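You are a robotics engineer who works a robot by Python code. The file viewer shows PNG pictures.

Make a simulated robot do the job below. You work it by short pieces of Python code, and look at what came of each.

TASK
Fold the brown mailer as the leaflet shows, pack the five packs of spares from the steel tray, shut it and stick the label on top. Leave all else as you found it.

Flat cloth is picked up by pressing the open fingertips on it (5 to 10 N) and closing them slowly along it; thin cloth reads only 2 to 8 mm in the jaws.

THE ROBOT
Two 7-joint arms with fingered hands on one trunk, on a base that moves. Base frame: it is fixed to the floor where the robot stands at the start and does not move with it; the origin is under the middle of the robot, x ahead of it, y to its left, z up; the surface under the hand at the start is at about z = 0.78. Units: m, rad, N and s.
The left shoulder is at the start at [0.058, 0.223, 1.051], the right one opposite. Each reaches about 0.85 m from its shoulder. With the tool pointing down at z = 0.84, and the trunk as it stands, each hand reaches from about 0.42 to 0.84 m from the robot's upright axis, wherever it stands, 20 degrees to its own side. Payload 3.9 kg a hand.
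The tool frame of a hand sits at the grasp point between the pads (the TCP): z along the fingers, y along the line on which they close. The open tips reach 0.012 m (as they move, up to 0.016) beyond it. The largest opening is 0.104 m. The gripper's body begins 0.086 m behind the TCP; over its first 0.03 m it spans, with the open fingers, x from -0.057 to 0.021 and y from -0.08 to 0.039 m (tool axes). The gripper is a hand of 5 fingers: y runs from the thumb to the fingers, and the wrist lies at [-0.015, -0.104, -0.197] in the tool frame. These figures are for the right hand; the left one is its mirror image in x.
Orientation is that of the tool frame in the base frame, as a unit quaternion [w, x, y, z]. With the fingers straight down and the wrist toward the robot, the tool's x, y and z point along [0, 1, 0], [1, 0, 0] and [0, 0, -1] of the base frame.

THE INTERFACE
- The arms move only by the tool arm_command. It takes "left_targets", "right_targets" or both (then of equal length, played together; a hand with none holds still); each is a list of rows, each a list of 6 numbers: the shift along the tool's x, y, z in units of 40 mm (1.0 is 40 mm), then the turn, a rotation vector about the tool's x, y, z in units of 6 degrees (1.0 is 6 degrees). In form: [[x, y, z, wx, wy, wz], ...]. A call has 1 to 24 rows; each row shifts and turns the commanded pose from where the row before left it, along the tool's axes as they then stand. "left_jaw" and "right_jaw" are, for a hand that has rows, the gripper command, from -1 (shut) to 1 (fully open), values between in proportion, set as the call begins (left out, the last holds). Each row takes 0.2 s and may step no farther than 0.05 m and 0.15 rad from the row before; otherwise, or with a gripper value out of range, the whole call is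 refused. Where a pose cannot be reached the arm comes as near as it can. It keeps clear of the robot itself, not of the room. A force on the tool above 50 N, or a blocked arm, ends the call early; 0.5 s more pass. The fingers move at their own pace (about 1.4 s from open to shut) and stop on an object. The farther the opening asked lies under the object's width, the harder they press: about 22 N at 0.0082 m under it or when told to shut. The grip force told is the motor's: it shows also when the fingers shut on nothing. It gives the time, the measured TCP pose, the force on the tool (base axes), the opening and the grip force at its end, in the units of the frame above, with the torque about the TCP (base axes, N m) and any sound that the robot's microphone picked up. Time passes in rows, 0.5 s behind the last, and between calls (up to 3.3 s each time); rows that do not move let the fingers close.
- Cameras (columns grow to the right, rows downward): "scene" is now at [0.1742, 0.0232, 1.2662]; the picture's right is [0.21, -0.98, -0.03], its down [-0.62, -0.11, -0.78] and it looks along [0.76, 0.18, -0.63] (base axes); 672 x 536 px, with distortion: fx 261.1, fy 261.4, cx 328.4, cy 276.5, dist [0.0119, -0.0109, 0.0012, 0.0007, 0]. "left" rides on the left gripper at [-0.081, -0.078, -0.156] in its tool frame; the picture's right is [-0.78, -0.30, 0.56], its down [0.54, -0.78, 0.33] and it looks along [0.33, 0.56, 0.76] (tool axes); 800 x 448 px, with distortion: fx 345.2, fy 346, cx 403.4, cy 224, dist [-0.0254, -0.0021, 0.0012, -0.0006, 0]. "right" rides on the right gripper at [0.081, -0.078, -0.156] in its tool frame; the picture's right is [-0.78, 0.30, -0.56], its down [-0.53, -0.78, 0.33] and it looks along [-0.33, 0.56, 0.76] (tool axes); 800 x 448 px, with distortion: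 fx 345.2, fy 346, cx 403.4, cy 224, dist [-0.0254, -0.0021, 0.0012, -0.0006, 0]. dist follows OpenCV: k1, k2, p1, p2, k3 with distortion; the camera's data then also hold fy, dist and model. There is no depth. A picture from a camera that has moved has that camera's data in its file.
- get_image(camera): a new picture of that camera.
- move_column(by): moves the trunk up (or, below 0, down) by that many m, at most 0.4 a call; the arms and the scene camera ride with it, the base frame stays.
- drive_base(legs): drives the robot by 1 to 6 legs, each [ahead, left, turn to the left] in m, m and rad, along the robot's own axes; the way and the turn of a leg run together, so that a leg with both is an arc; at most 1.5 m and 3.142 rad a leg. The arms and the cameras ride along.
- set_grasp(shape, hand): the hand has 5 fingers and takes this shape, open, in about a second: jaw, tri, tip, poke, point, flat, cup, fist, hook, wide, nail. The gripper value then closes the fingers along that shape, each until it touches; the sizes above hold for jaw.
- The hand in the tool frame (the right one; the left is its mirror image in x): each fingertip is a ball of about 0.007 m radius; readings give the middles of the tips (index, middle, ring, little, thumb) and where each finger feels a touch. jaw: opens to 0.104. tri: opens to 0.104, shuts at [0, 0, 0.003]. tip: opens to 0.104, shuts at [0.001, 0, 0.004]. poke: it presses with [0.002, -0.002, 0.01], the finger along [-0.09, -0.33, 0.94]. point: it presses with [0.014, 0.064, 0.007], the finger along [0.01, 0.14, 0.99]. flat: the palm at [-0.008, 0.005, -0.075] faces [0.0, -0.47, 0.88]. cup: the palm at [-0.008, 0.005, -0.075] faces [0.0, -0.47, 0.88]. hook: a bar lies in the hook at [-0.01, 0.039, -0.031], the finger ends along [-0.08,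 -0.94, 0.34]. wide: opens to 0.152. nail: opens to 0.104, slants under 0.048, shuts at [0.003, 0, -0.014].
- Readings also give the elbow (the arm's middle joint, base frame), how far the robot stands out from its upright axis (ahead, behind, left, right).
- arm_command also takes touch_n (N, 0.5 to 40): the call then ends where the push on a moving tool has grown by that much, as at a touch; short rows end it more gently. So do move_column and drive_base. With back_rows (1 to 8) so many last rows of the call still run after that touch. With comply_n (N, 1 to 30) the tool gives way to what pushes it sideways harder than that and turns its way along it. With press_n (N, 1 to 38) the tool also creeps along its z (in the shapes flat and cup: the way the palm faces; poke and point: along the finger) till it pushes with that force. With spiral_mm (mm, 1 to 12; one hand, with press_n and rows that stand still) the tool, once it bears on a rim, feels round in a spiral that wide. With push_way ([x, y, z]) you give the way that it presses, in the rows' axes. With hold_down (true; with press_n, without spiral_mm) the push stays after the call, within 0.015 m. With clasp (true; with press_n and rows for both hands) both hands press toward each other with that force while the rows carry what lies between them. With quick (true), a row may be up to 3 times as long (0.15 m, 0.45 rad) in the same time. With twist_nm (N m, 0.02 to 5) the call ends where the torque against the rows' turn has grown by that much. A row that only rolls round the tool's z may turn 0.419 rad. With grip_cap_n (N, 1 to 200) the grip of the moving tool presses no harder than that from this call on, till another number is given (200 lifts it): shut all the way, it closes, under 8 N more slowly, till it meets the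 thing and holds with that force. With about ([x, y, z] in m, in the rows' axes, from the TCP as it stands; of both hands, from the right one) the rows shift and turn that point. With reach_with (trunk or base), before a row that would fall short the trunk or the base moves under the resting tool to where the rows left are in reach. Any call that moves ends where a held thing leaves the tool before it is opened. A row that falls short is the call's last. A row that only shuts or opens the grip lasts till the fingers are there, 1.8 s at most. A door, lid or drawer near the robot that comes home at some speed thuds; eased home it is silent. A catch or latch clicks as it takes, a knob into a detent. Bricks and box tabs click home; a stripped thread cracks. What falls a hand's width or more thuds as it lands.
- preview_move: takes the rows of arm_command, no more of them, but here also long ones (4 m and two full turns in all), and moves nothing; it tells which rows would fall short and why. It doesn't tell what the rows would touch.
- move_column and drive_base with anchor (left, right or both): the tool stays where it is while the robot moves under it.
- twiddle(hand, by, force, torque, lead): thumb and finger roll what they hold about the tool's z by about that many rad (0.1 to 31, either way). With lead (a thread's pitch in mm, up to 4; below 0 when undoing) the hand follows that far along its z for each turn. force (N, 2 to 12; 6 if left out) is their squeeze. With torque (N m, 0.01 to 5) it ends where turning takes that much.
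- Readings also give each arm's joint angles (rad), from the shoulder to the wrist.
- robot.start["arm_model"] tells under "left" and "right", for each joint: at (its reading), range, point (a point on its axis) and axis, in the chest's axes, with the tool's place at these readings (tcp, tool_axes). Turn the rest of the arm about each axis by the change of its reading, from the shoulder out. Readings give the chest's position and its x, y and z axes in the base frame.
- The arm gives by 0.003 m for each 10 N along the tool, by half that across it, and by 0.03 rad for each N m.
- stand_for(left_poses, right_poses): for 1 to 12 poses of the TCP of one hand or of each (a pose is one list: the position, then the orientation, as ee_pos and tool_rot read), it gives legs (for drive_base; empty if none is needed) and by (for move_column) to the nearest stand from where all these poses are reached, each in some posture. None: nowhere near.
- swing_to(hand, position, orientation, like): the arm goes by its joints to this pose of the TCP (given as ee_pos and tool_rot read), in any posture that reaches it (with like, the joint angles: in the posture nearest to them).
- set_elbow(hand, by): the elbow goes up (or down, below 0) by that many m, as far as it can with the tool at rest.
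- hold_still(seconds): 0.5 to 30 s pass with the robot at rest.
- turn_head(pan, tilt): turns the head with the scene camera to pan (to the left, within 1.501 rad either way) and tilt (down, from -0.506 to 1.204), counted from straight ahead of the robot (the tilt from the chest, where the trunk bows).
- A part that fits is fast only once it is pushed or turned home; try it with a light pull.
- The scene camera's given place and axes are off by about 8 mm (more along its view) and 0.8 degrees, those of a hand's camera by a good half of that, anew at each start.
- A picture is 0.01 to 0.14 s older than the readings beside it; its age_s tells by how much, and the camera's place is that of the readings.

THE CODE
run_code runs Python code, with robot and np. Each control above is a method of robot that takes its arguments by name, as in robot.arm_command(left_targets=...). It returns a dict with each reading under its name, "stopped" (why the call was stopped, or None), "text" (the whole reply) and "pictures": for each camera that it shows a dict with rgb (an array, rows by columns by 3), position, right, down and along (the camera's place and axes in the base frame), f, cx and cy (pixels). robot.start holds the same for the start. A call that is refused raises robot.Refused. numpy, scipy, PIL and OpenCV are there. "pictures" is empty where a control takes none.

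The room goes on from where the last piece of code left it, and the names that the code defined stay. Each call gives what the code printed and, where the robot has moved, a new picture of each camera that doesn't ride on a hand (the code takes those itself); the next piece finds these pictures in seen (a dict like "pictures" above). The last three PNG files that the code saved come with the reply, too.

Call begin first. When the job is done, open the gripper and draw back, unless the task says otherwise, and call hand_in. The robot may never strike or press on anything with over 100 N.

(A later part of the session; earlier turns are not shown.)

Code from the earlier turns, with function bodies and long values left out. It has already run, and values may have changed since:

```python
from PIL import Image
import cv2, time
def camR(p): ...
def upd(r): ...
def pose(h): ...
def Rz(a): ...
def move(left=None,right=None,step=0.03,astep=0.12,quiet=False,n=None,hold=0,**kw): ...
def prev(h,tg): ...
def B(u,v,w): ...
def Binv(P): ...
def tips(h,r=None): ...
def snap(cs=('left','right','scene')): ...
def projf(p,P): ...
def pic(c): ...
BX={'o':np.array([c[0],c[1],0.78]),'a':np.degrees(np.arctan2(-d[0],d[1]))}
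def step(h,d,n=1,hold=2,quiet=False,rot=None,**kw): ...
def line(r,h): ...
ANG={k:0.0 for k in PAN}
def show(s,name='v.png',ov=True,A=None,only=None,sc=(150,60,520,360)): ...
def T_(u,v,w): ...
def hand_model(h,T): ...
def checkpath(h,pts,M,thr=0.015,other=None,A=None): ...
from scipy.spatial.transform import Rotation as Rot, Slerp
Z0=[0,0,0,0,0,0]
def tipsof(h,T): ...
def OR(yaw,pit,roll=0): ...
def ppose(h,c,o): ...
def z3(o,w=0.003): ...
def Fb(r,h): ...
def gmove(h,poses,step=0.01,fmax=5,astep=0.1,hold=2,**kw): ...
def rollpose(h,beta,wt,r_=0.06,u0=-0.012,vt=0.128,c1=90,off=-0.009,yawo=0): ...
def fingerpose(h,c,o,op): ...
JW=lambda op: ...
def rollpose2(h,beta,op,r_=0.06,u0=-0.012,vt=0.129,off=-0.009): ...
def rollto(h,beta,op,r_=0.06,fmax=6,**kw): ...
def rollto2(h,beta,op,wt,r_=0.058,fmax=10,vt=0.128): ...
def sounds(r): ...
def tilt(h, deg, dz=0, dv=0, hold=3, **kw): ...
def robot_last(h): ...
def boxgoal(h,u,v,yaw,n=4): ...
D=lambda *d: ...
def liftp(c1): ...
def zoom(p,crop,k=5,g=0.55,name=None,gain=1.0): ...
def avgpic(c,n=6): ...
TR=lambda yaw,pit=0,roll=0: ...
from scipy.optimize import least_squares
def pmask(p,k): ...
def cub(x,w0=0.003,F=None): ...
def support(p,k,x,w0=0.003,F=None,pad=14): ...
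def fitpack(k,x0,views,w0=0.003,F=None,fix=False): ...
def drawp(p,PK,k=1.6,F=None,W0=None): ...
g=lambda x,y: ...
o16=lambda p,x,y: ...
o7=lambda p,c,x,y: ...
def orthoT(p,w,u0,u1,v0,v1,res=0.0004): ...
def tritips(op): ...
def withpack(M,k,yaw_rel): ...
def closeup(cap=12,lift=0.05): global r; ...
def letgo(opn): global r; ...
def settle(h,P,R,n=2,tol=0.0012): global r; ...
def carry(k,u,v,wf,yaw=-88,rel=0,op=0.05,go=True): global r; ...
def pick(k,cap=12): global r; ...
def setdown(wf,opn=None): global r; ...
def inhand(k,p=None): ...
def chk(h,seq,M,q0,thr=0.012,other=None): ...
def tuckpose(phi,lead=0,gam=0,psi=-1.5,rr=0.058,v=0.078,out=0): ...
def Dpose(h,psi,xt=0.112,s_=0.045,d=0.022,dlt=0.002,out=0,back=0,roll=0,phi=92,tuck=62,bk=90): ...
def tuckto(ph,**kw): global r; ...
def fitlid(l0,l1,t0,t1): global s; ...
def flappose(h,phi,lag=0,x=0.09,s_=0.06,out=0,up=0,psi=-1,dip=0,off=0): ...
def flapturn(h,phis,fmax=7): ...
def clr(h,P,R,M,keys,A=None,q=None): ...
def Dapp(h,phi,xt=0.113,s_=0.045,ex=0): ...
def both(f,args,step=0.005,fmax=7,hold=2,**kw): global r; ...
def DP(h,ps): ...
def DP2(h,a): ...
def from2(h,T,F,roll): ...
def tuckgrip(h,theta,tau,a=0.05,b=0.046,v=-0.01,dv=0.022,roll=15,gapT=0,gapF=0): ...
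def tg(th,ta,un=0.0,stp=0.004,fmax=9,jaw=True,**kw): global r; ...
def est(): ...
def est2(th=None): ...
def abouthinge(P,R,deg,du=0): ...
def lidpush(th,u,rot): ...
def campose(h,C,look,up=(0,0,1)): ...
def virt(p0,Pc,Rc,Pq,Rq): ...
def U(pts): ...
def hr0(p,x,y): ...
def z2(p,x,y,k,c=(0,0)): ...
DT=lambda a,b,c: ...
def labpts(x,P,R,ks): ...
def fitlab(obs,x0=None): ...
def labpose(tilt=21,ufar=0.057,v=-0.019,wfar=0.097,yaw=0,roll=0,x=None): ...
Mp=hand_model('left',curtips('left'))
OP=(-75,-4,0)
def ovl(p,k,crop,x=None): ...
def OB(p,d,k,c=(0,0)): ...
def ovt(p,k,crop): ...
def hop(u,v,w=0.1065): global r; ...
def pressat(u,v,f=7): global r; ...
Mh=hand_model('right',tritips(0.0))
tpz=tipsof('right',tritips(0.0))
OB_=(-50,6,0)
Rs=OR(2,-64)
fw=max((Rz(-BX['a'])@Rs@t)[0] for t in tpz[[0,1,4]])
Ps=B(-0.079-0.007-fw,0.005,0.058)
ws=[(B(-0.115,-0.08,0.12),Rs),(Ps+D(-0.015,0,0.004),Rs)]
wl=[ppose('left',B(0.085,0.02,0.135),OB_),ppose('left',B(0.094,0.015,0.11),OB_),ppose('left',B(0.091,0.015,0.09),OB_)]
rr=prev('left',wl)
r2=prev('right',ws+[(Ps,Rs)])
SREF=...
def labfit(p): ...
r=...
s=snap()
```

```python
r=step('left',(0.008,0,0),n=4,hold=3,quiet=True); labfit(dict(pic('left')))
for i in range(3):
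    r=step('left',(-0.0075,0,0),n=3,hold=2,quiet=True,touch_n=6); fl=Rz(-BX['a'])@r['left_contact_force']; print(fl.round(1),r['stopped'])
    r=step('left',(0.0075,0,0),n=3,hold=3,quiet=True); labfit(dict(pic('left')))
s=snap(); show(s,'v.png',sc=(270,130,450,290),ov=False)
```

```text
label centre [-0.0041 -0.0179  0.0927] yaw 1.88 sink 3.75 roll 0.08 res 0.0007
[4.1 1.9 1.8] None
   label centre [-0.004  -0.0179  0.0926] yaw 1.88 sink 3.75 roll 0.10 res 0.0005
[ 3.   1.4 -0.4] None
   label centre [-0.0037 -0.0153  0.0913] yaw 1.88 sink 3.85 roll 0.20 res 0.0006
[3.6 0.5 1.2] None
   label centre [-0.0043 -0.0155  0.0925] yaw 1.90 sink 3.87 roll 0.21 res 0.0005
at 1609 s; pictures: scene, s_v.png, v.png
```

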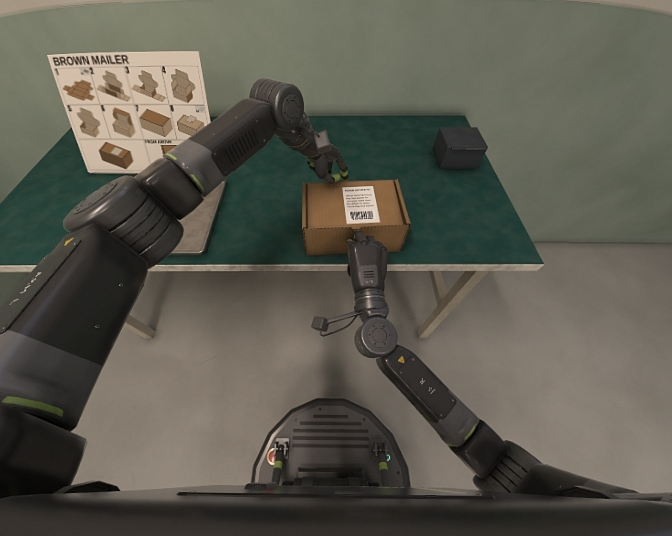

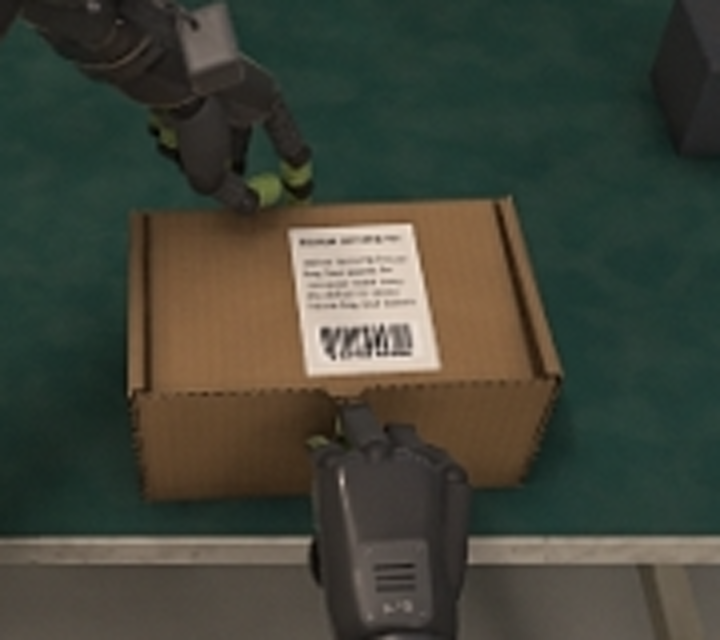

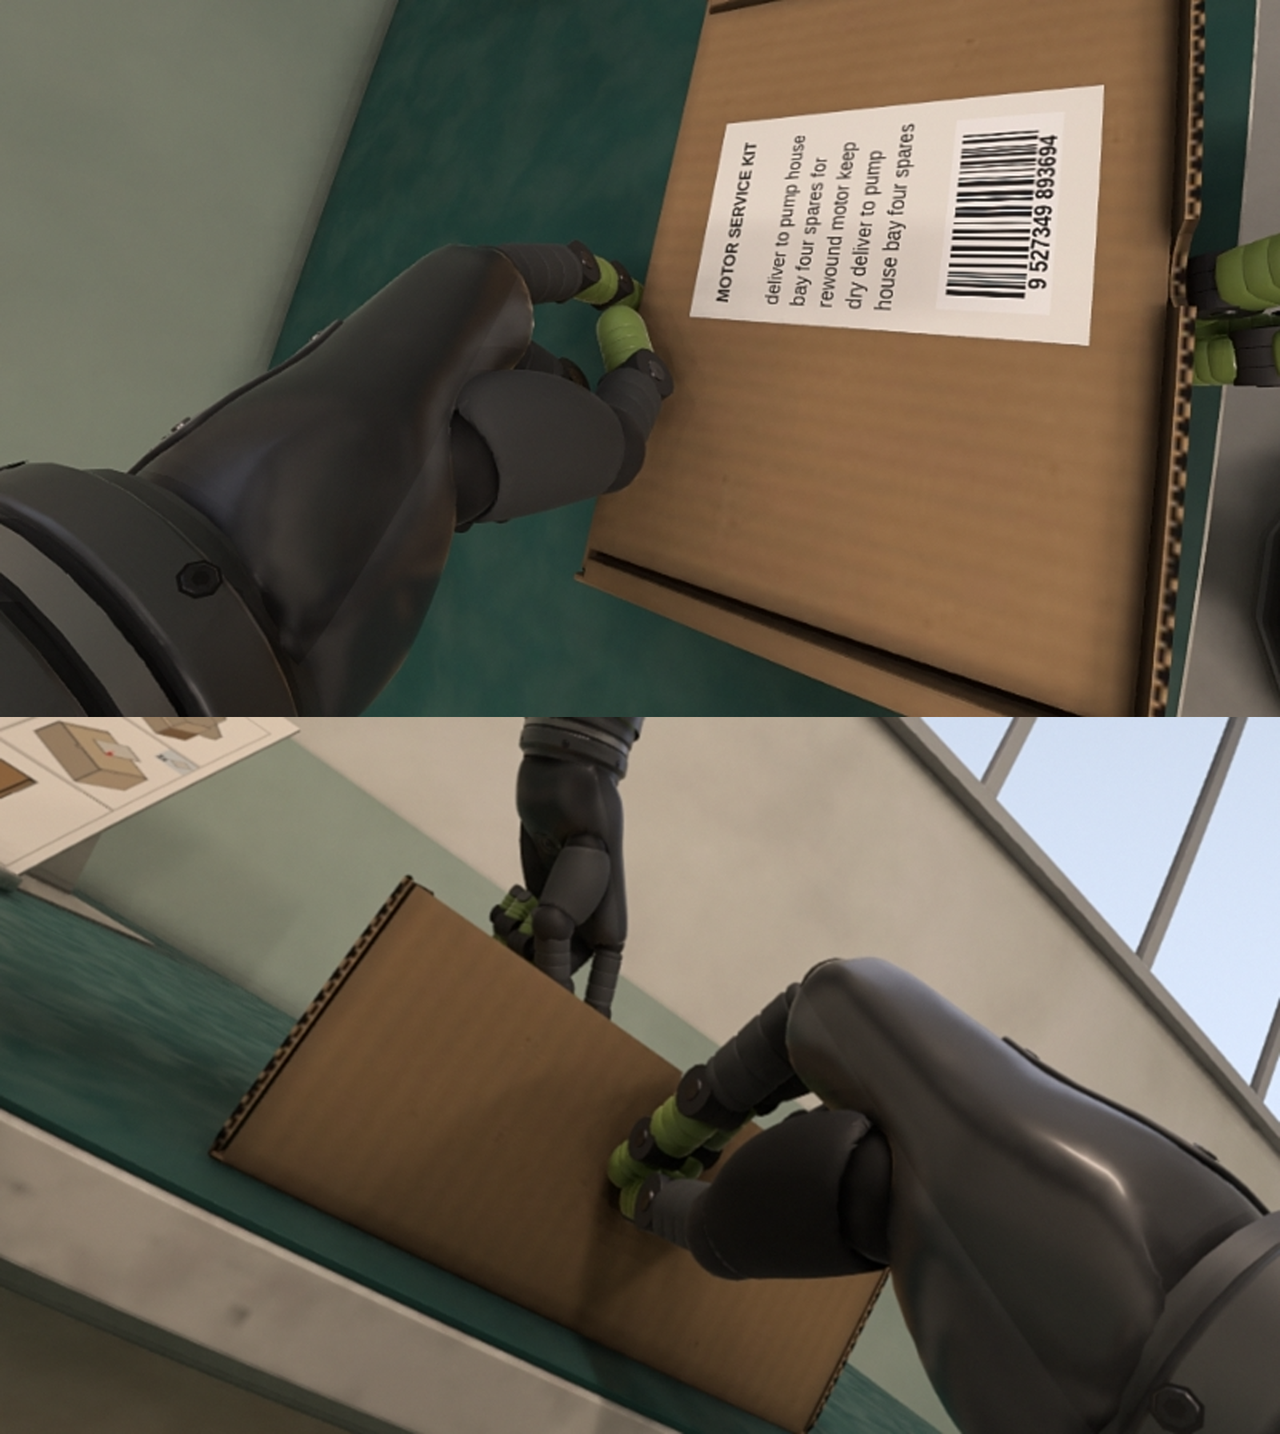

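```python
BX['o']=BX['o']+D(-0.003,0.001,0); BX['a']+=1.35; ANG['lid']=94.4
P0,R0=pose('right'); r=move(right=[(P0+D(-0.015,0,0.005),R0),(P0+D(-0.02,-0.07,0.04),R0),(P0+D(-0.01,-0.17,0.09),R0)],step=0.012,quiet=True); print(r['stopped'])
P0,R0=pose('left'); r=move(left=[(P0+D(0.004,0,0.025),R0),ppose('left',B(0.0,-0.019,0.115),OP)],step=0.008,astep=0.06,hold=1,quiet=True); print(r['stopped'])
pressat(0.0,-0.019,12)
r=upd(robot.arm_command(left_targets=[Z0]*10,press_n=12)); print(np.round(r['left_mean force'],1))
r=upd(robot.arm_command(left_targets=[Z0]*12,press_n=2.5)); print(np.round(r['left_mean force'],1))
sA=snap()
for i in range(3):
    r=step('left',(0.003,0,0),n=2,hold=3,quiet=True,touch_n=6); print(Binv(tips('left',r)[0]).round(4),(Rz(-BX['a'])@r['left_mean force']).round(1),r['stopped'])
sB=snap()
Image.fromarray(np.vstack([cv2.resize(x['left']['rgb'],None,fx=2,fy=2,interpolation=cv2.INTER_CUBIC) for x in (sA,sB)])).save('a.png')
Image.fromarray(np.hstack([zoom(x['scene'],(290,160,425,275),6,0.9) for x in (sA,sB)])).save('b.png')
```

```text
None
None
(0.0, -0.019) [ 0.0013 -0.0186  0.0975] [-0.5  3.6  9.7] [-0.4  4.4 11.1] [0] None []
[-1.   3.4 11.8]
[-0.3 -0.5  4.1]
[ 0.0013 -0.0181  0.0985] [-1.4 -0.2  3.6] None
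[ 0.0039 -0.02    0.0991] [-1.6  0.5  4.2] None
[ 0.0076 -0.0179  0.0988] [-1.7 -0.3  3.2] None
at 1639 s; pictures: scene, a.png, b.png
```

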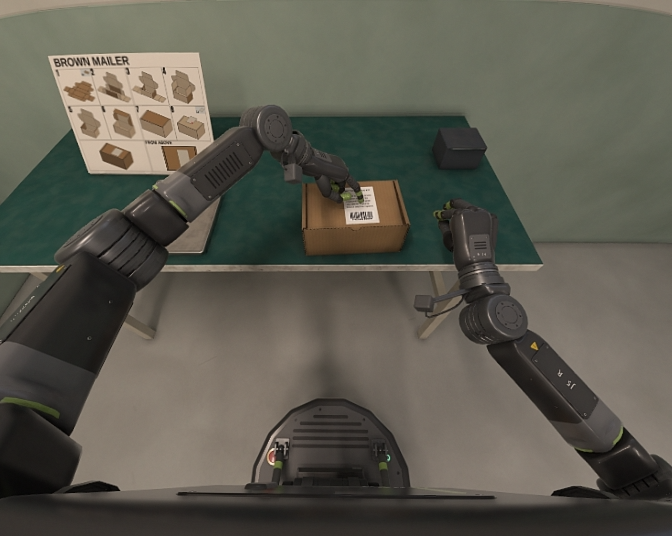

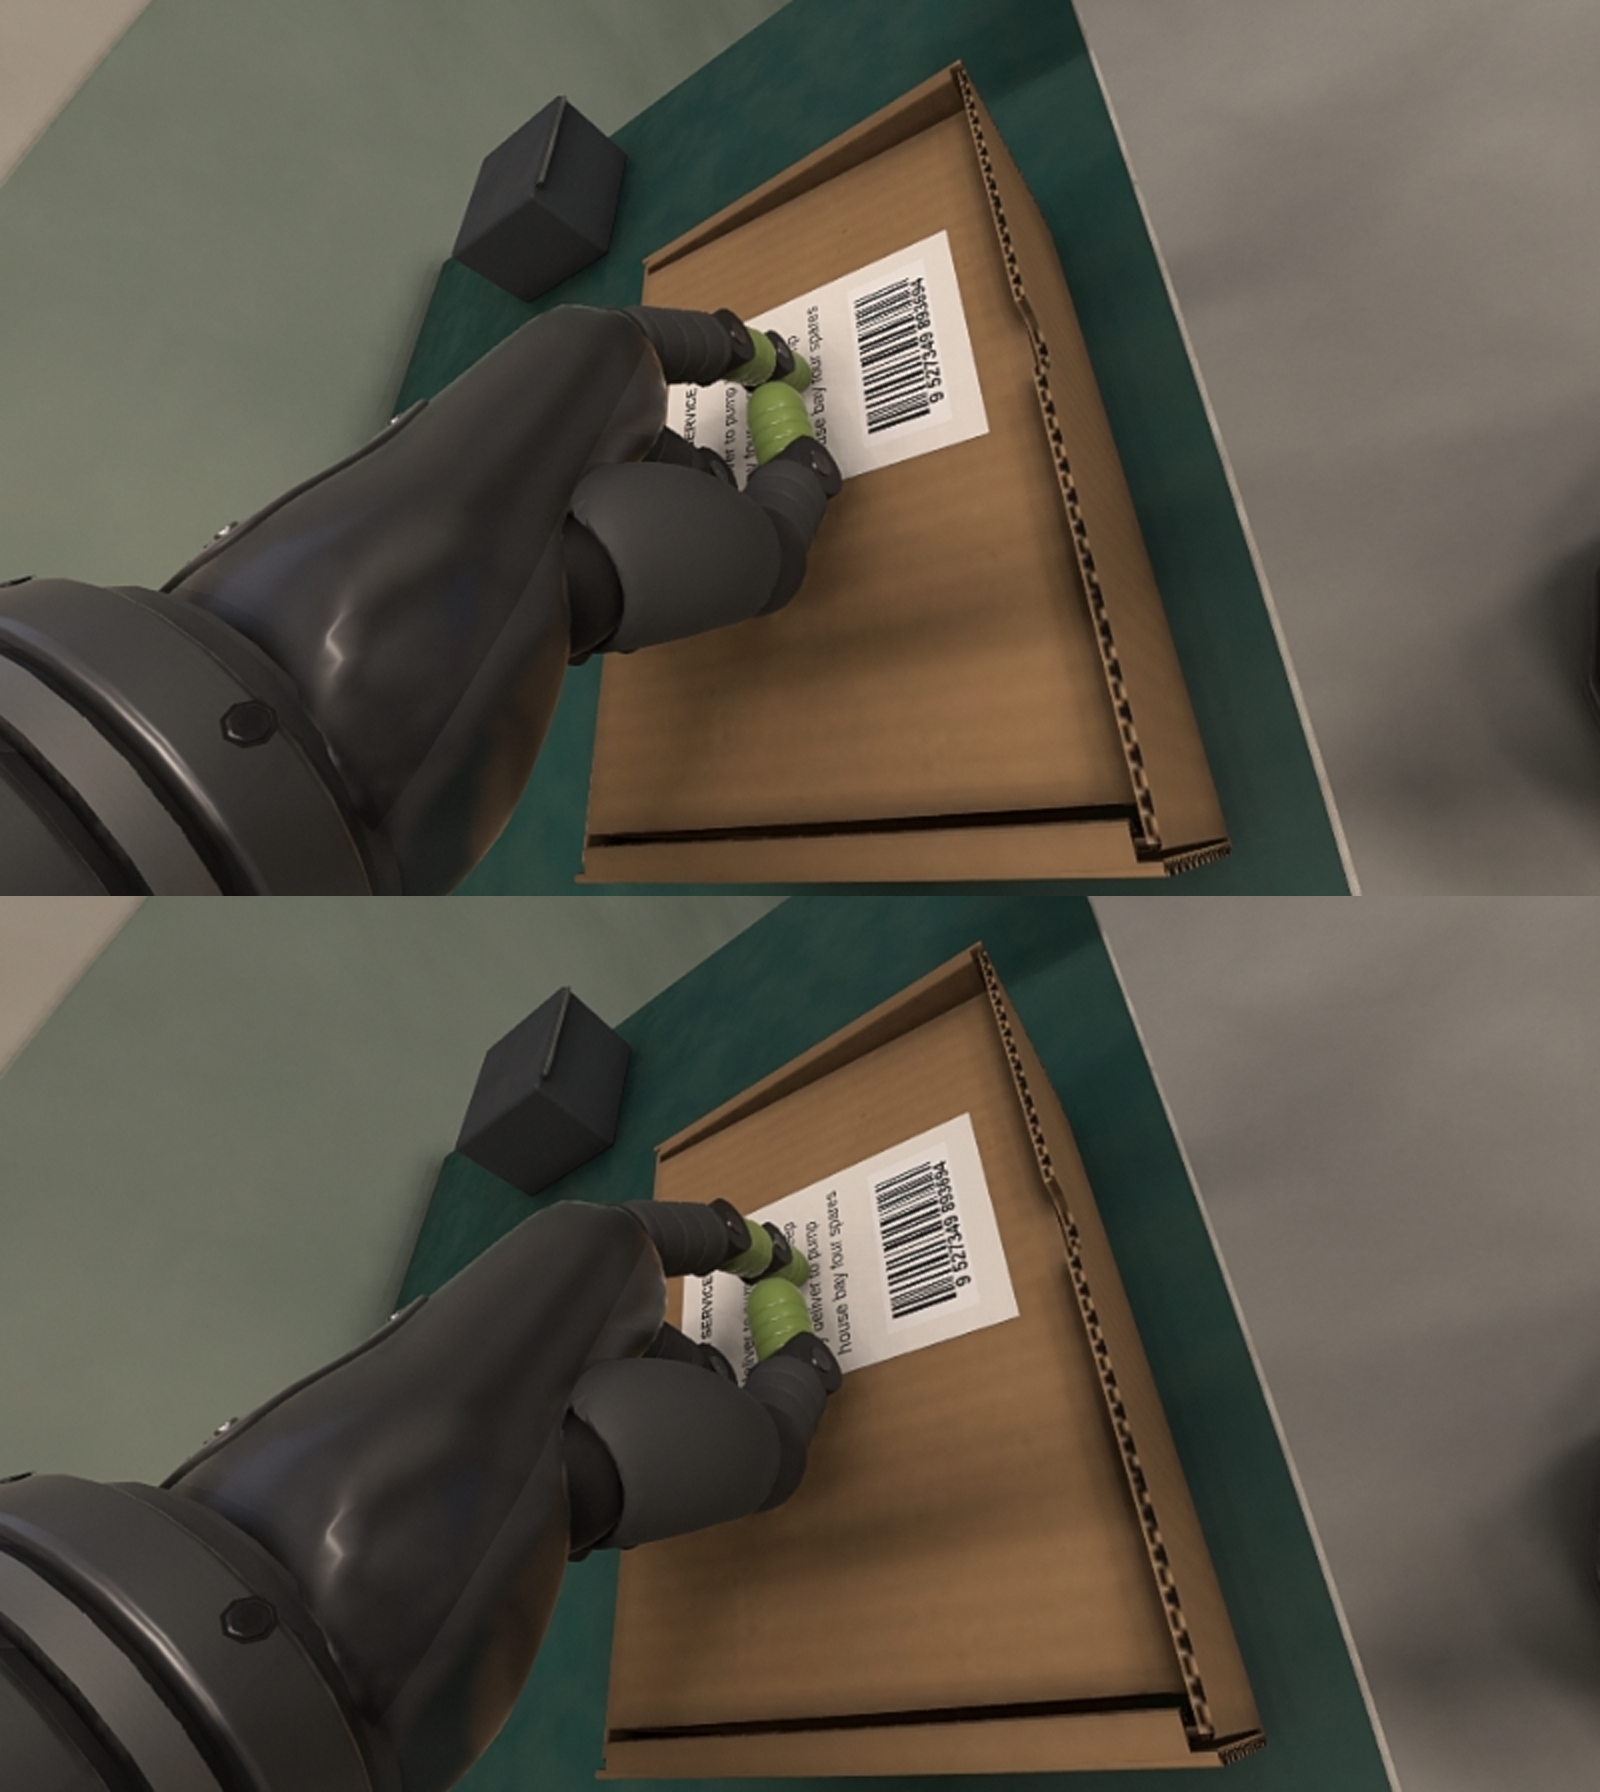

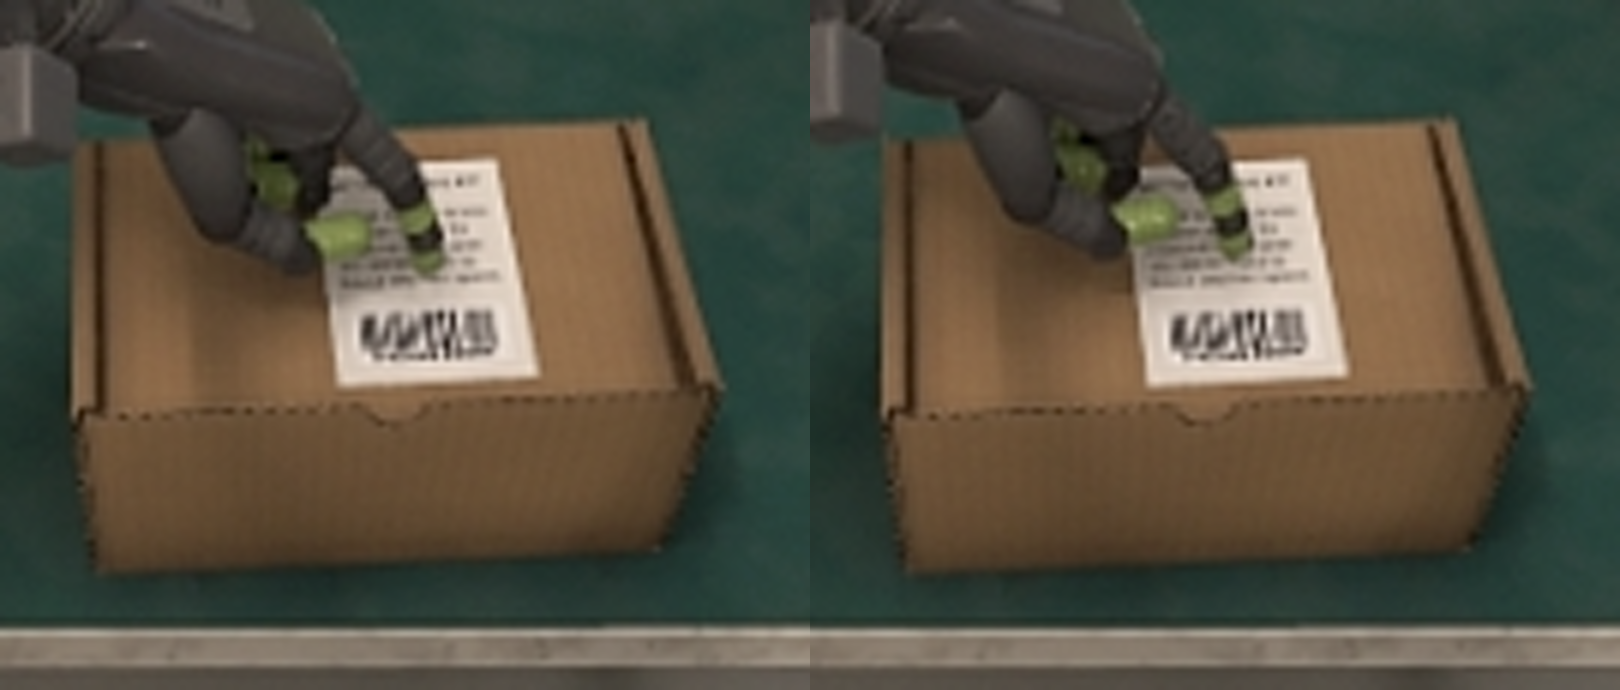

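```python
P0,R0=pose('left'); r=move(left=[(P0+D(0,0,0.02),R0),(P0+D(0.03,0.03,0.075),R0)],step=0.008,hold=2,quiet=True)
r=upd(robot.hold_still(seconds=1)); pF=dict(pic('left')); labfit(pF)
Image.fromarray(cv2.resize(pF['rgb'],None,fx=2,fy=2,interpolation=cv2.INTER_CUBIC)).save('a.png')
P0,R0=pose('left'); P1,R1=pose('right')
wl=[(T_(0.05,0.27,0.24),R0)]; wr=[(T_(-0.02,-0.30,0.21),R1)]
a=prev('left',wl); b=prev('right',wr)
if 'every row' in a['text'] and 'every row' in b['text']:
    r=move(left=wl,right=wr,step=0.02,hold=1,quiet=True); print(r['stopped'])
    for h in ('left','right'): r=upd(robot.set_grasp(shape='jaw',hand=h))
    r=upd(robot.arm_command(left_targets=[Z0],right_targets=[Z0],left_jaw=1,right_jaw=1,grip_cap_n=200))
    r=upd(robot.hold_still(seconds=15)); print(r['left_opening'],r['right_opening'],r.get('left_touch'),r.get('right_touch'),sounds(r))
    s=snap(); zoom(s['scene'],(20,30,560,300),3,0.9,'b.png')
    Image.fromarray(np.vstack([cv2.resize(s[c]['rgb'],None,fx=2,fy=2,interpolation=cv2.INTER_CUBIC) for c in ('left','right')])).save('c.png')
```

```text
label centre [-0.     -0.0185  0.0894] yaw 0.67 sink 4.13 roll 0.37 res 0.0002
every row is in reach
left fingertips at the last pose, as now bent (base frame): [[0.407, 0.46, 1.025], [0.419, 0.537, 1.077], [0.434, 0.543, 1.083], [0.446, 0.545, 1.087], [0.398, 0.493, 1.05]]
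every row is in reach
right fingertips at the last pose, as now bent (base frame): [[0.25, -0.02, 0.989], [0.249, -0.036, 0.991], [0.187, -0.046, 1.01], [0.18, -0.057, 1.012], [0.245, -0.028, 0.983]]
None
0.0983 0.0987 None None []
at 1667 s; pictures: scene, a.png, b.png, c.png
```

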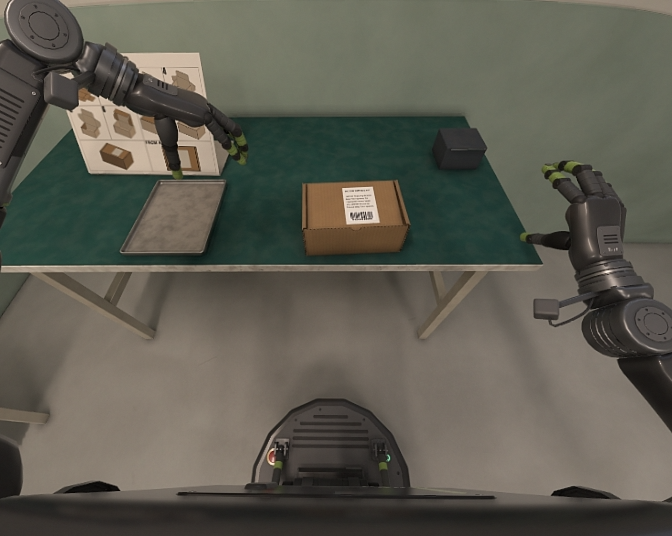

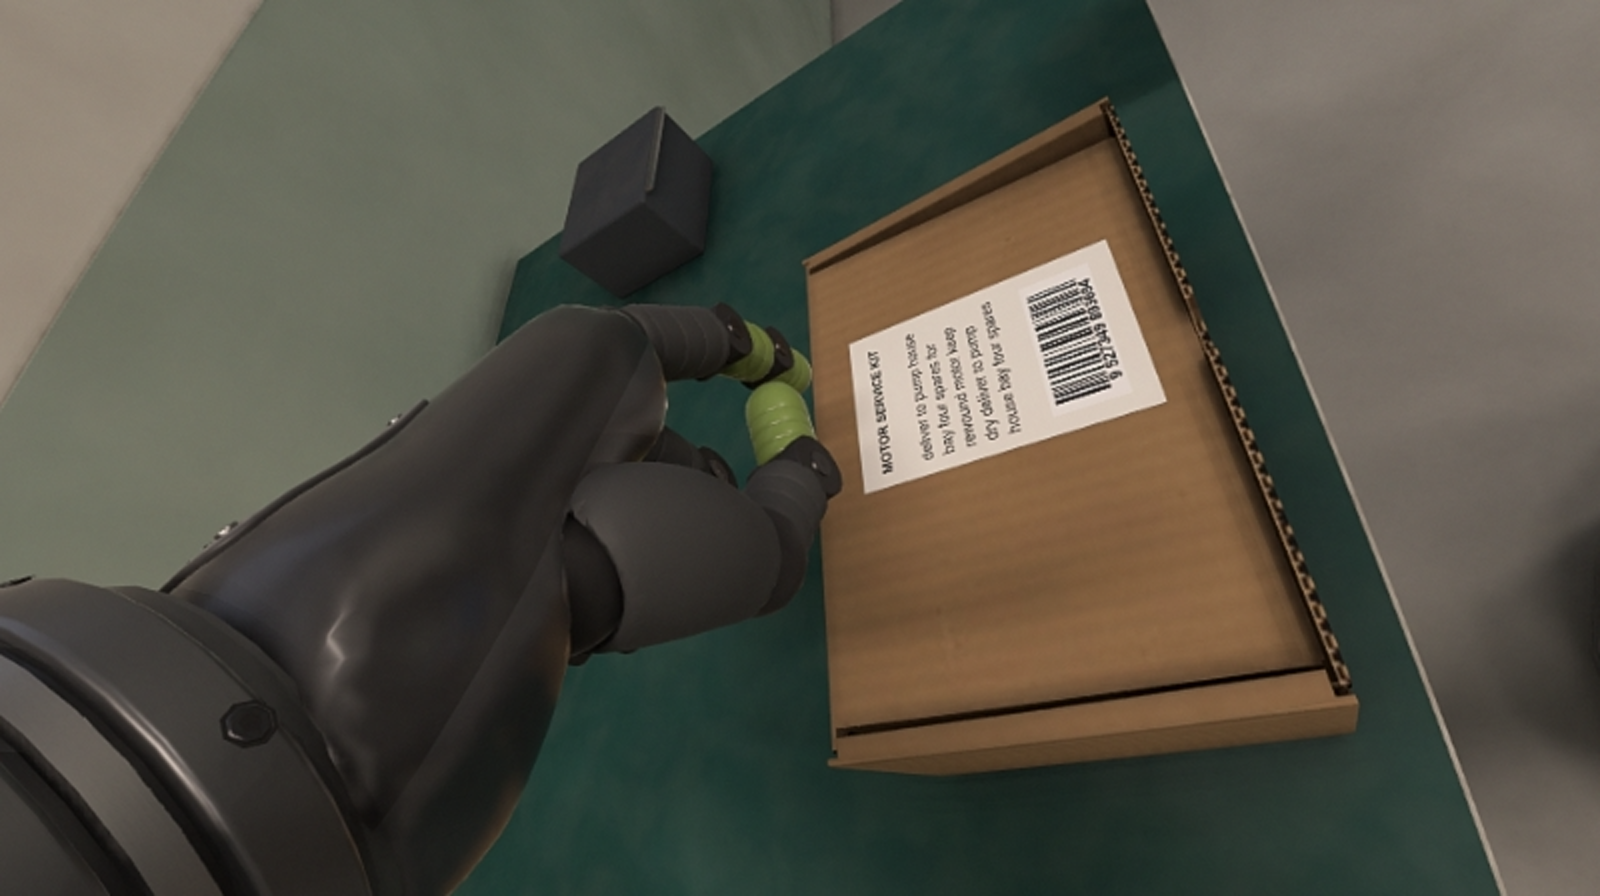

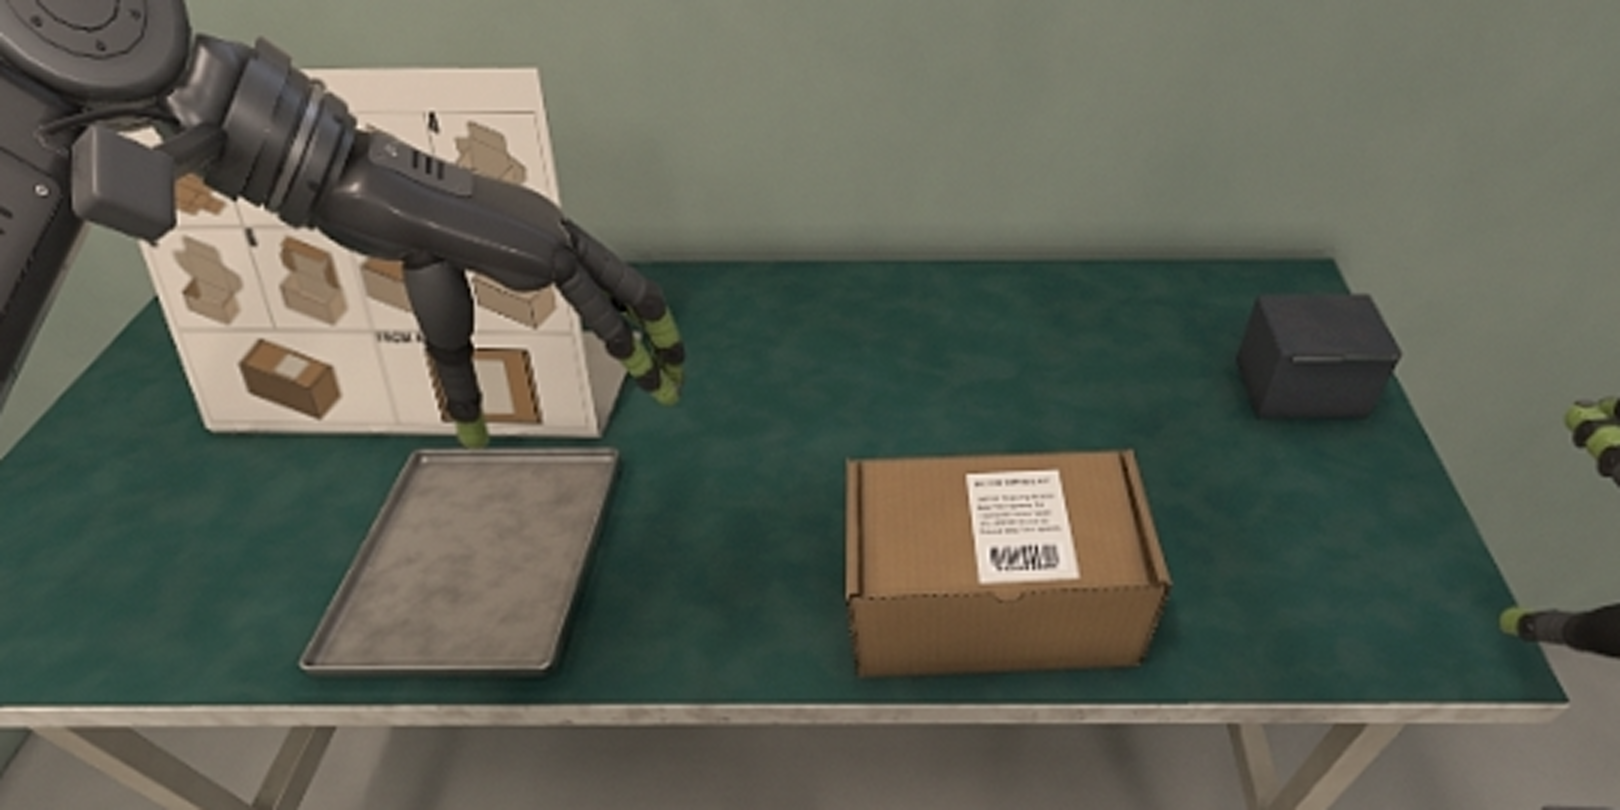

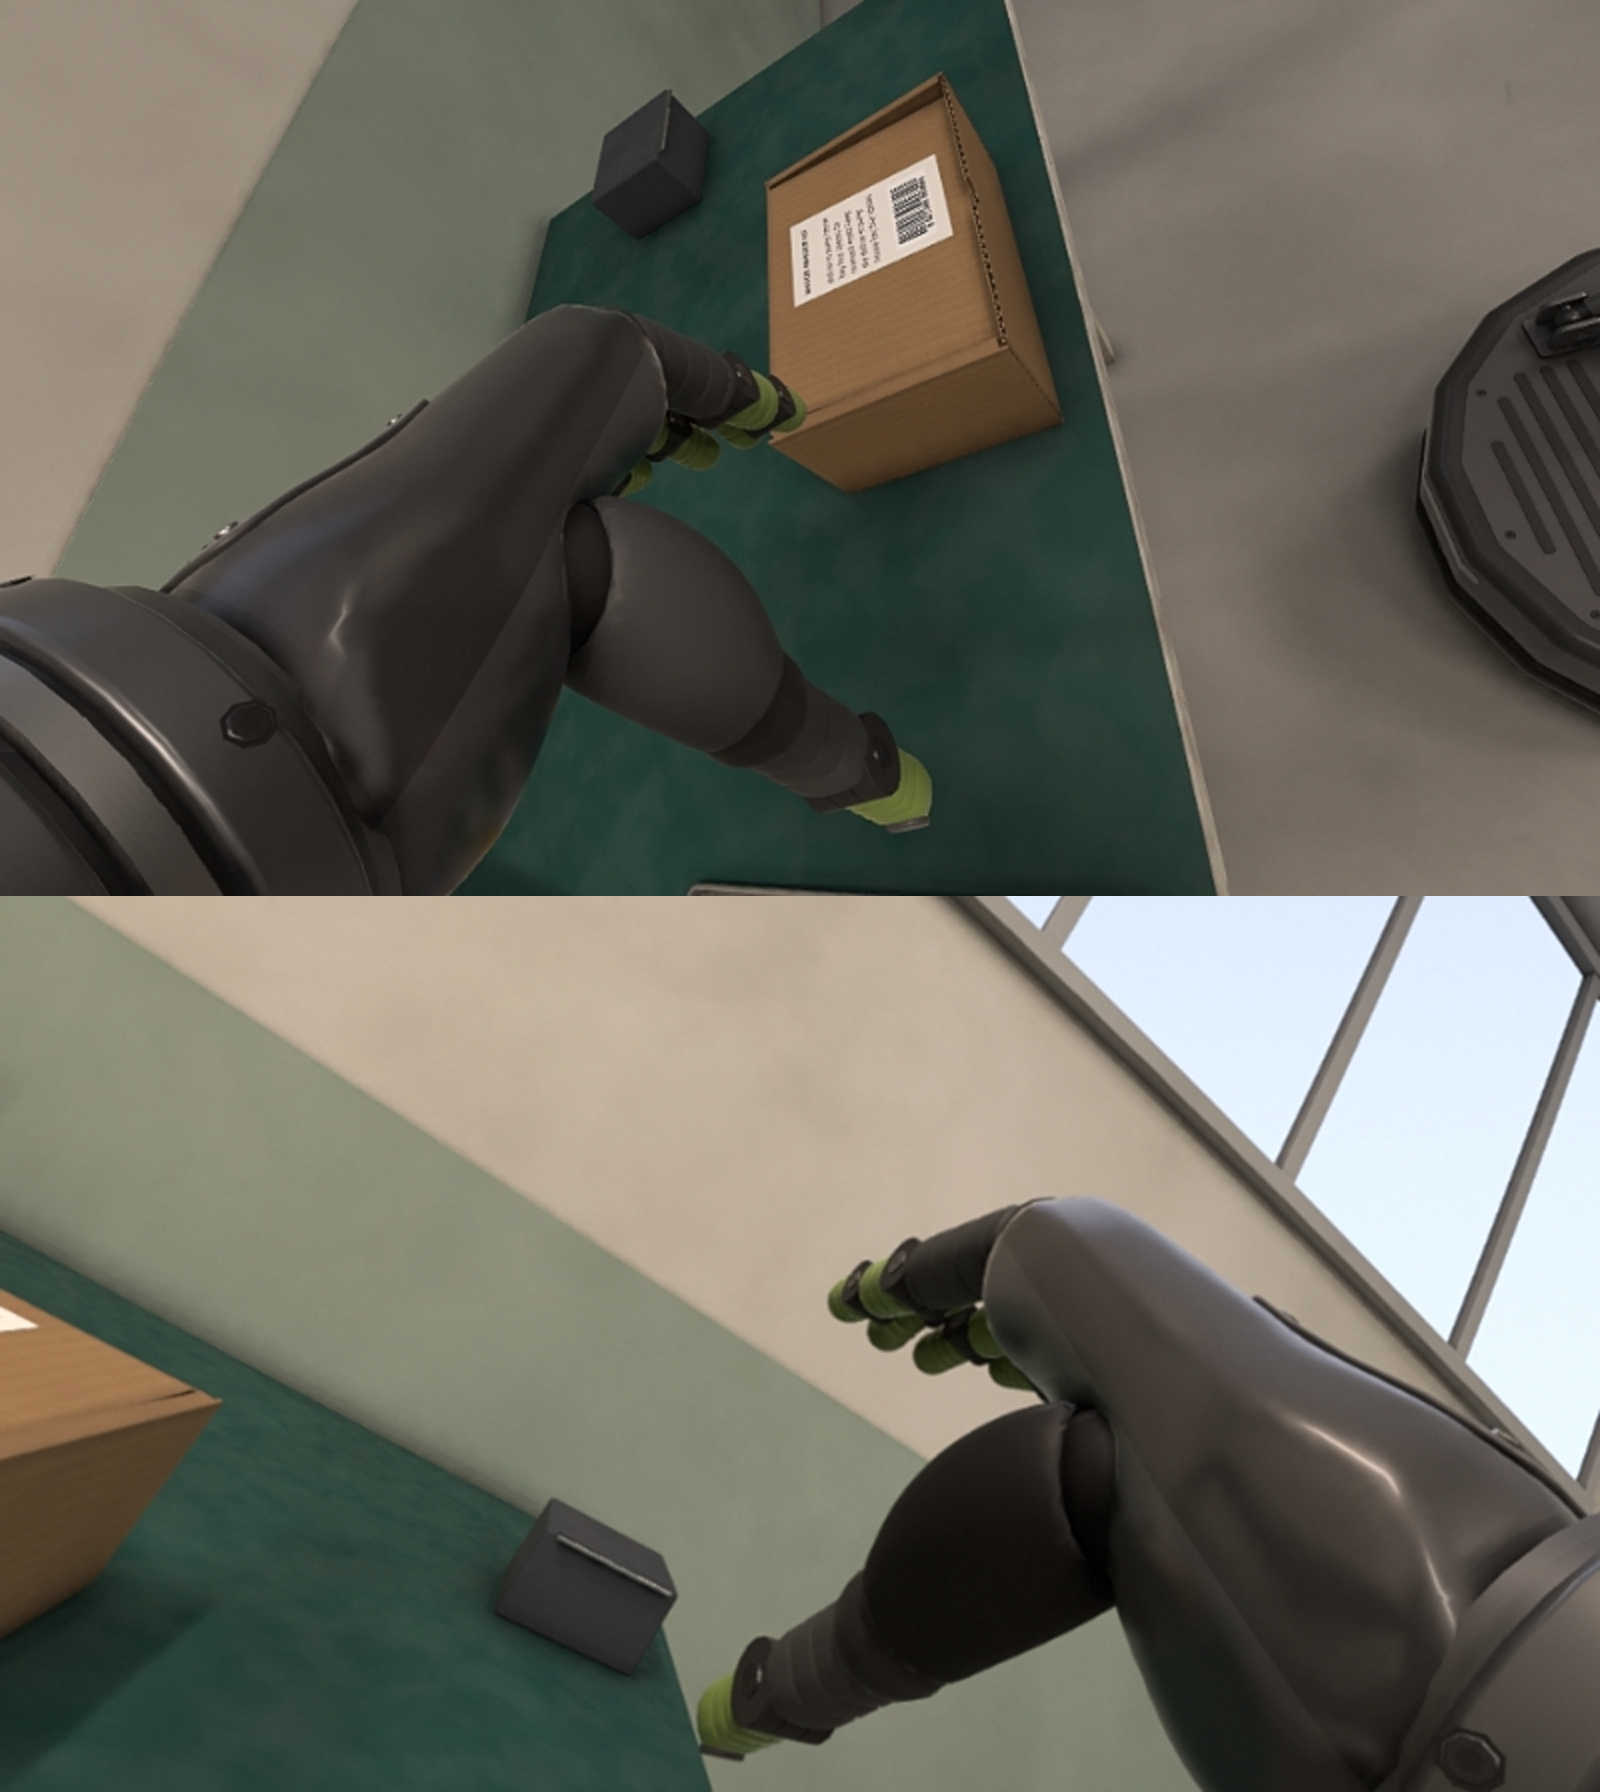

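Request:
hand_in()

```text
Handed in.
```

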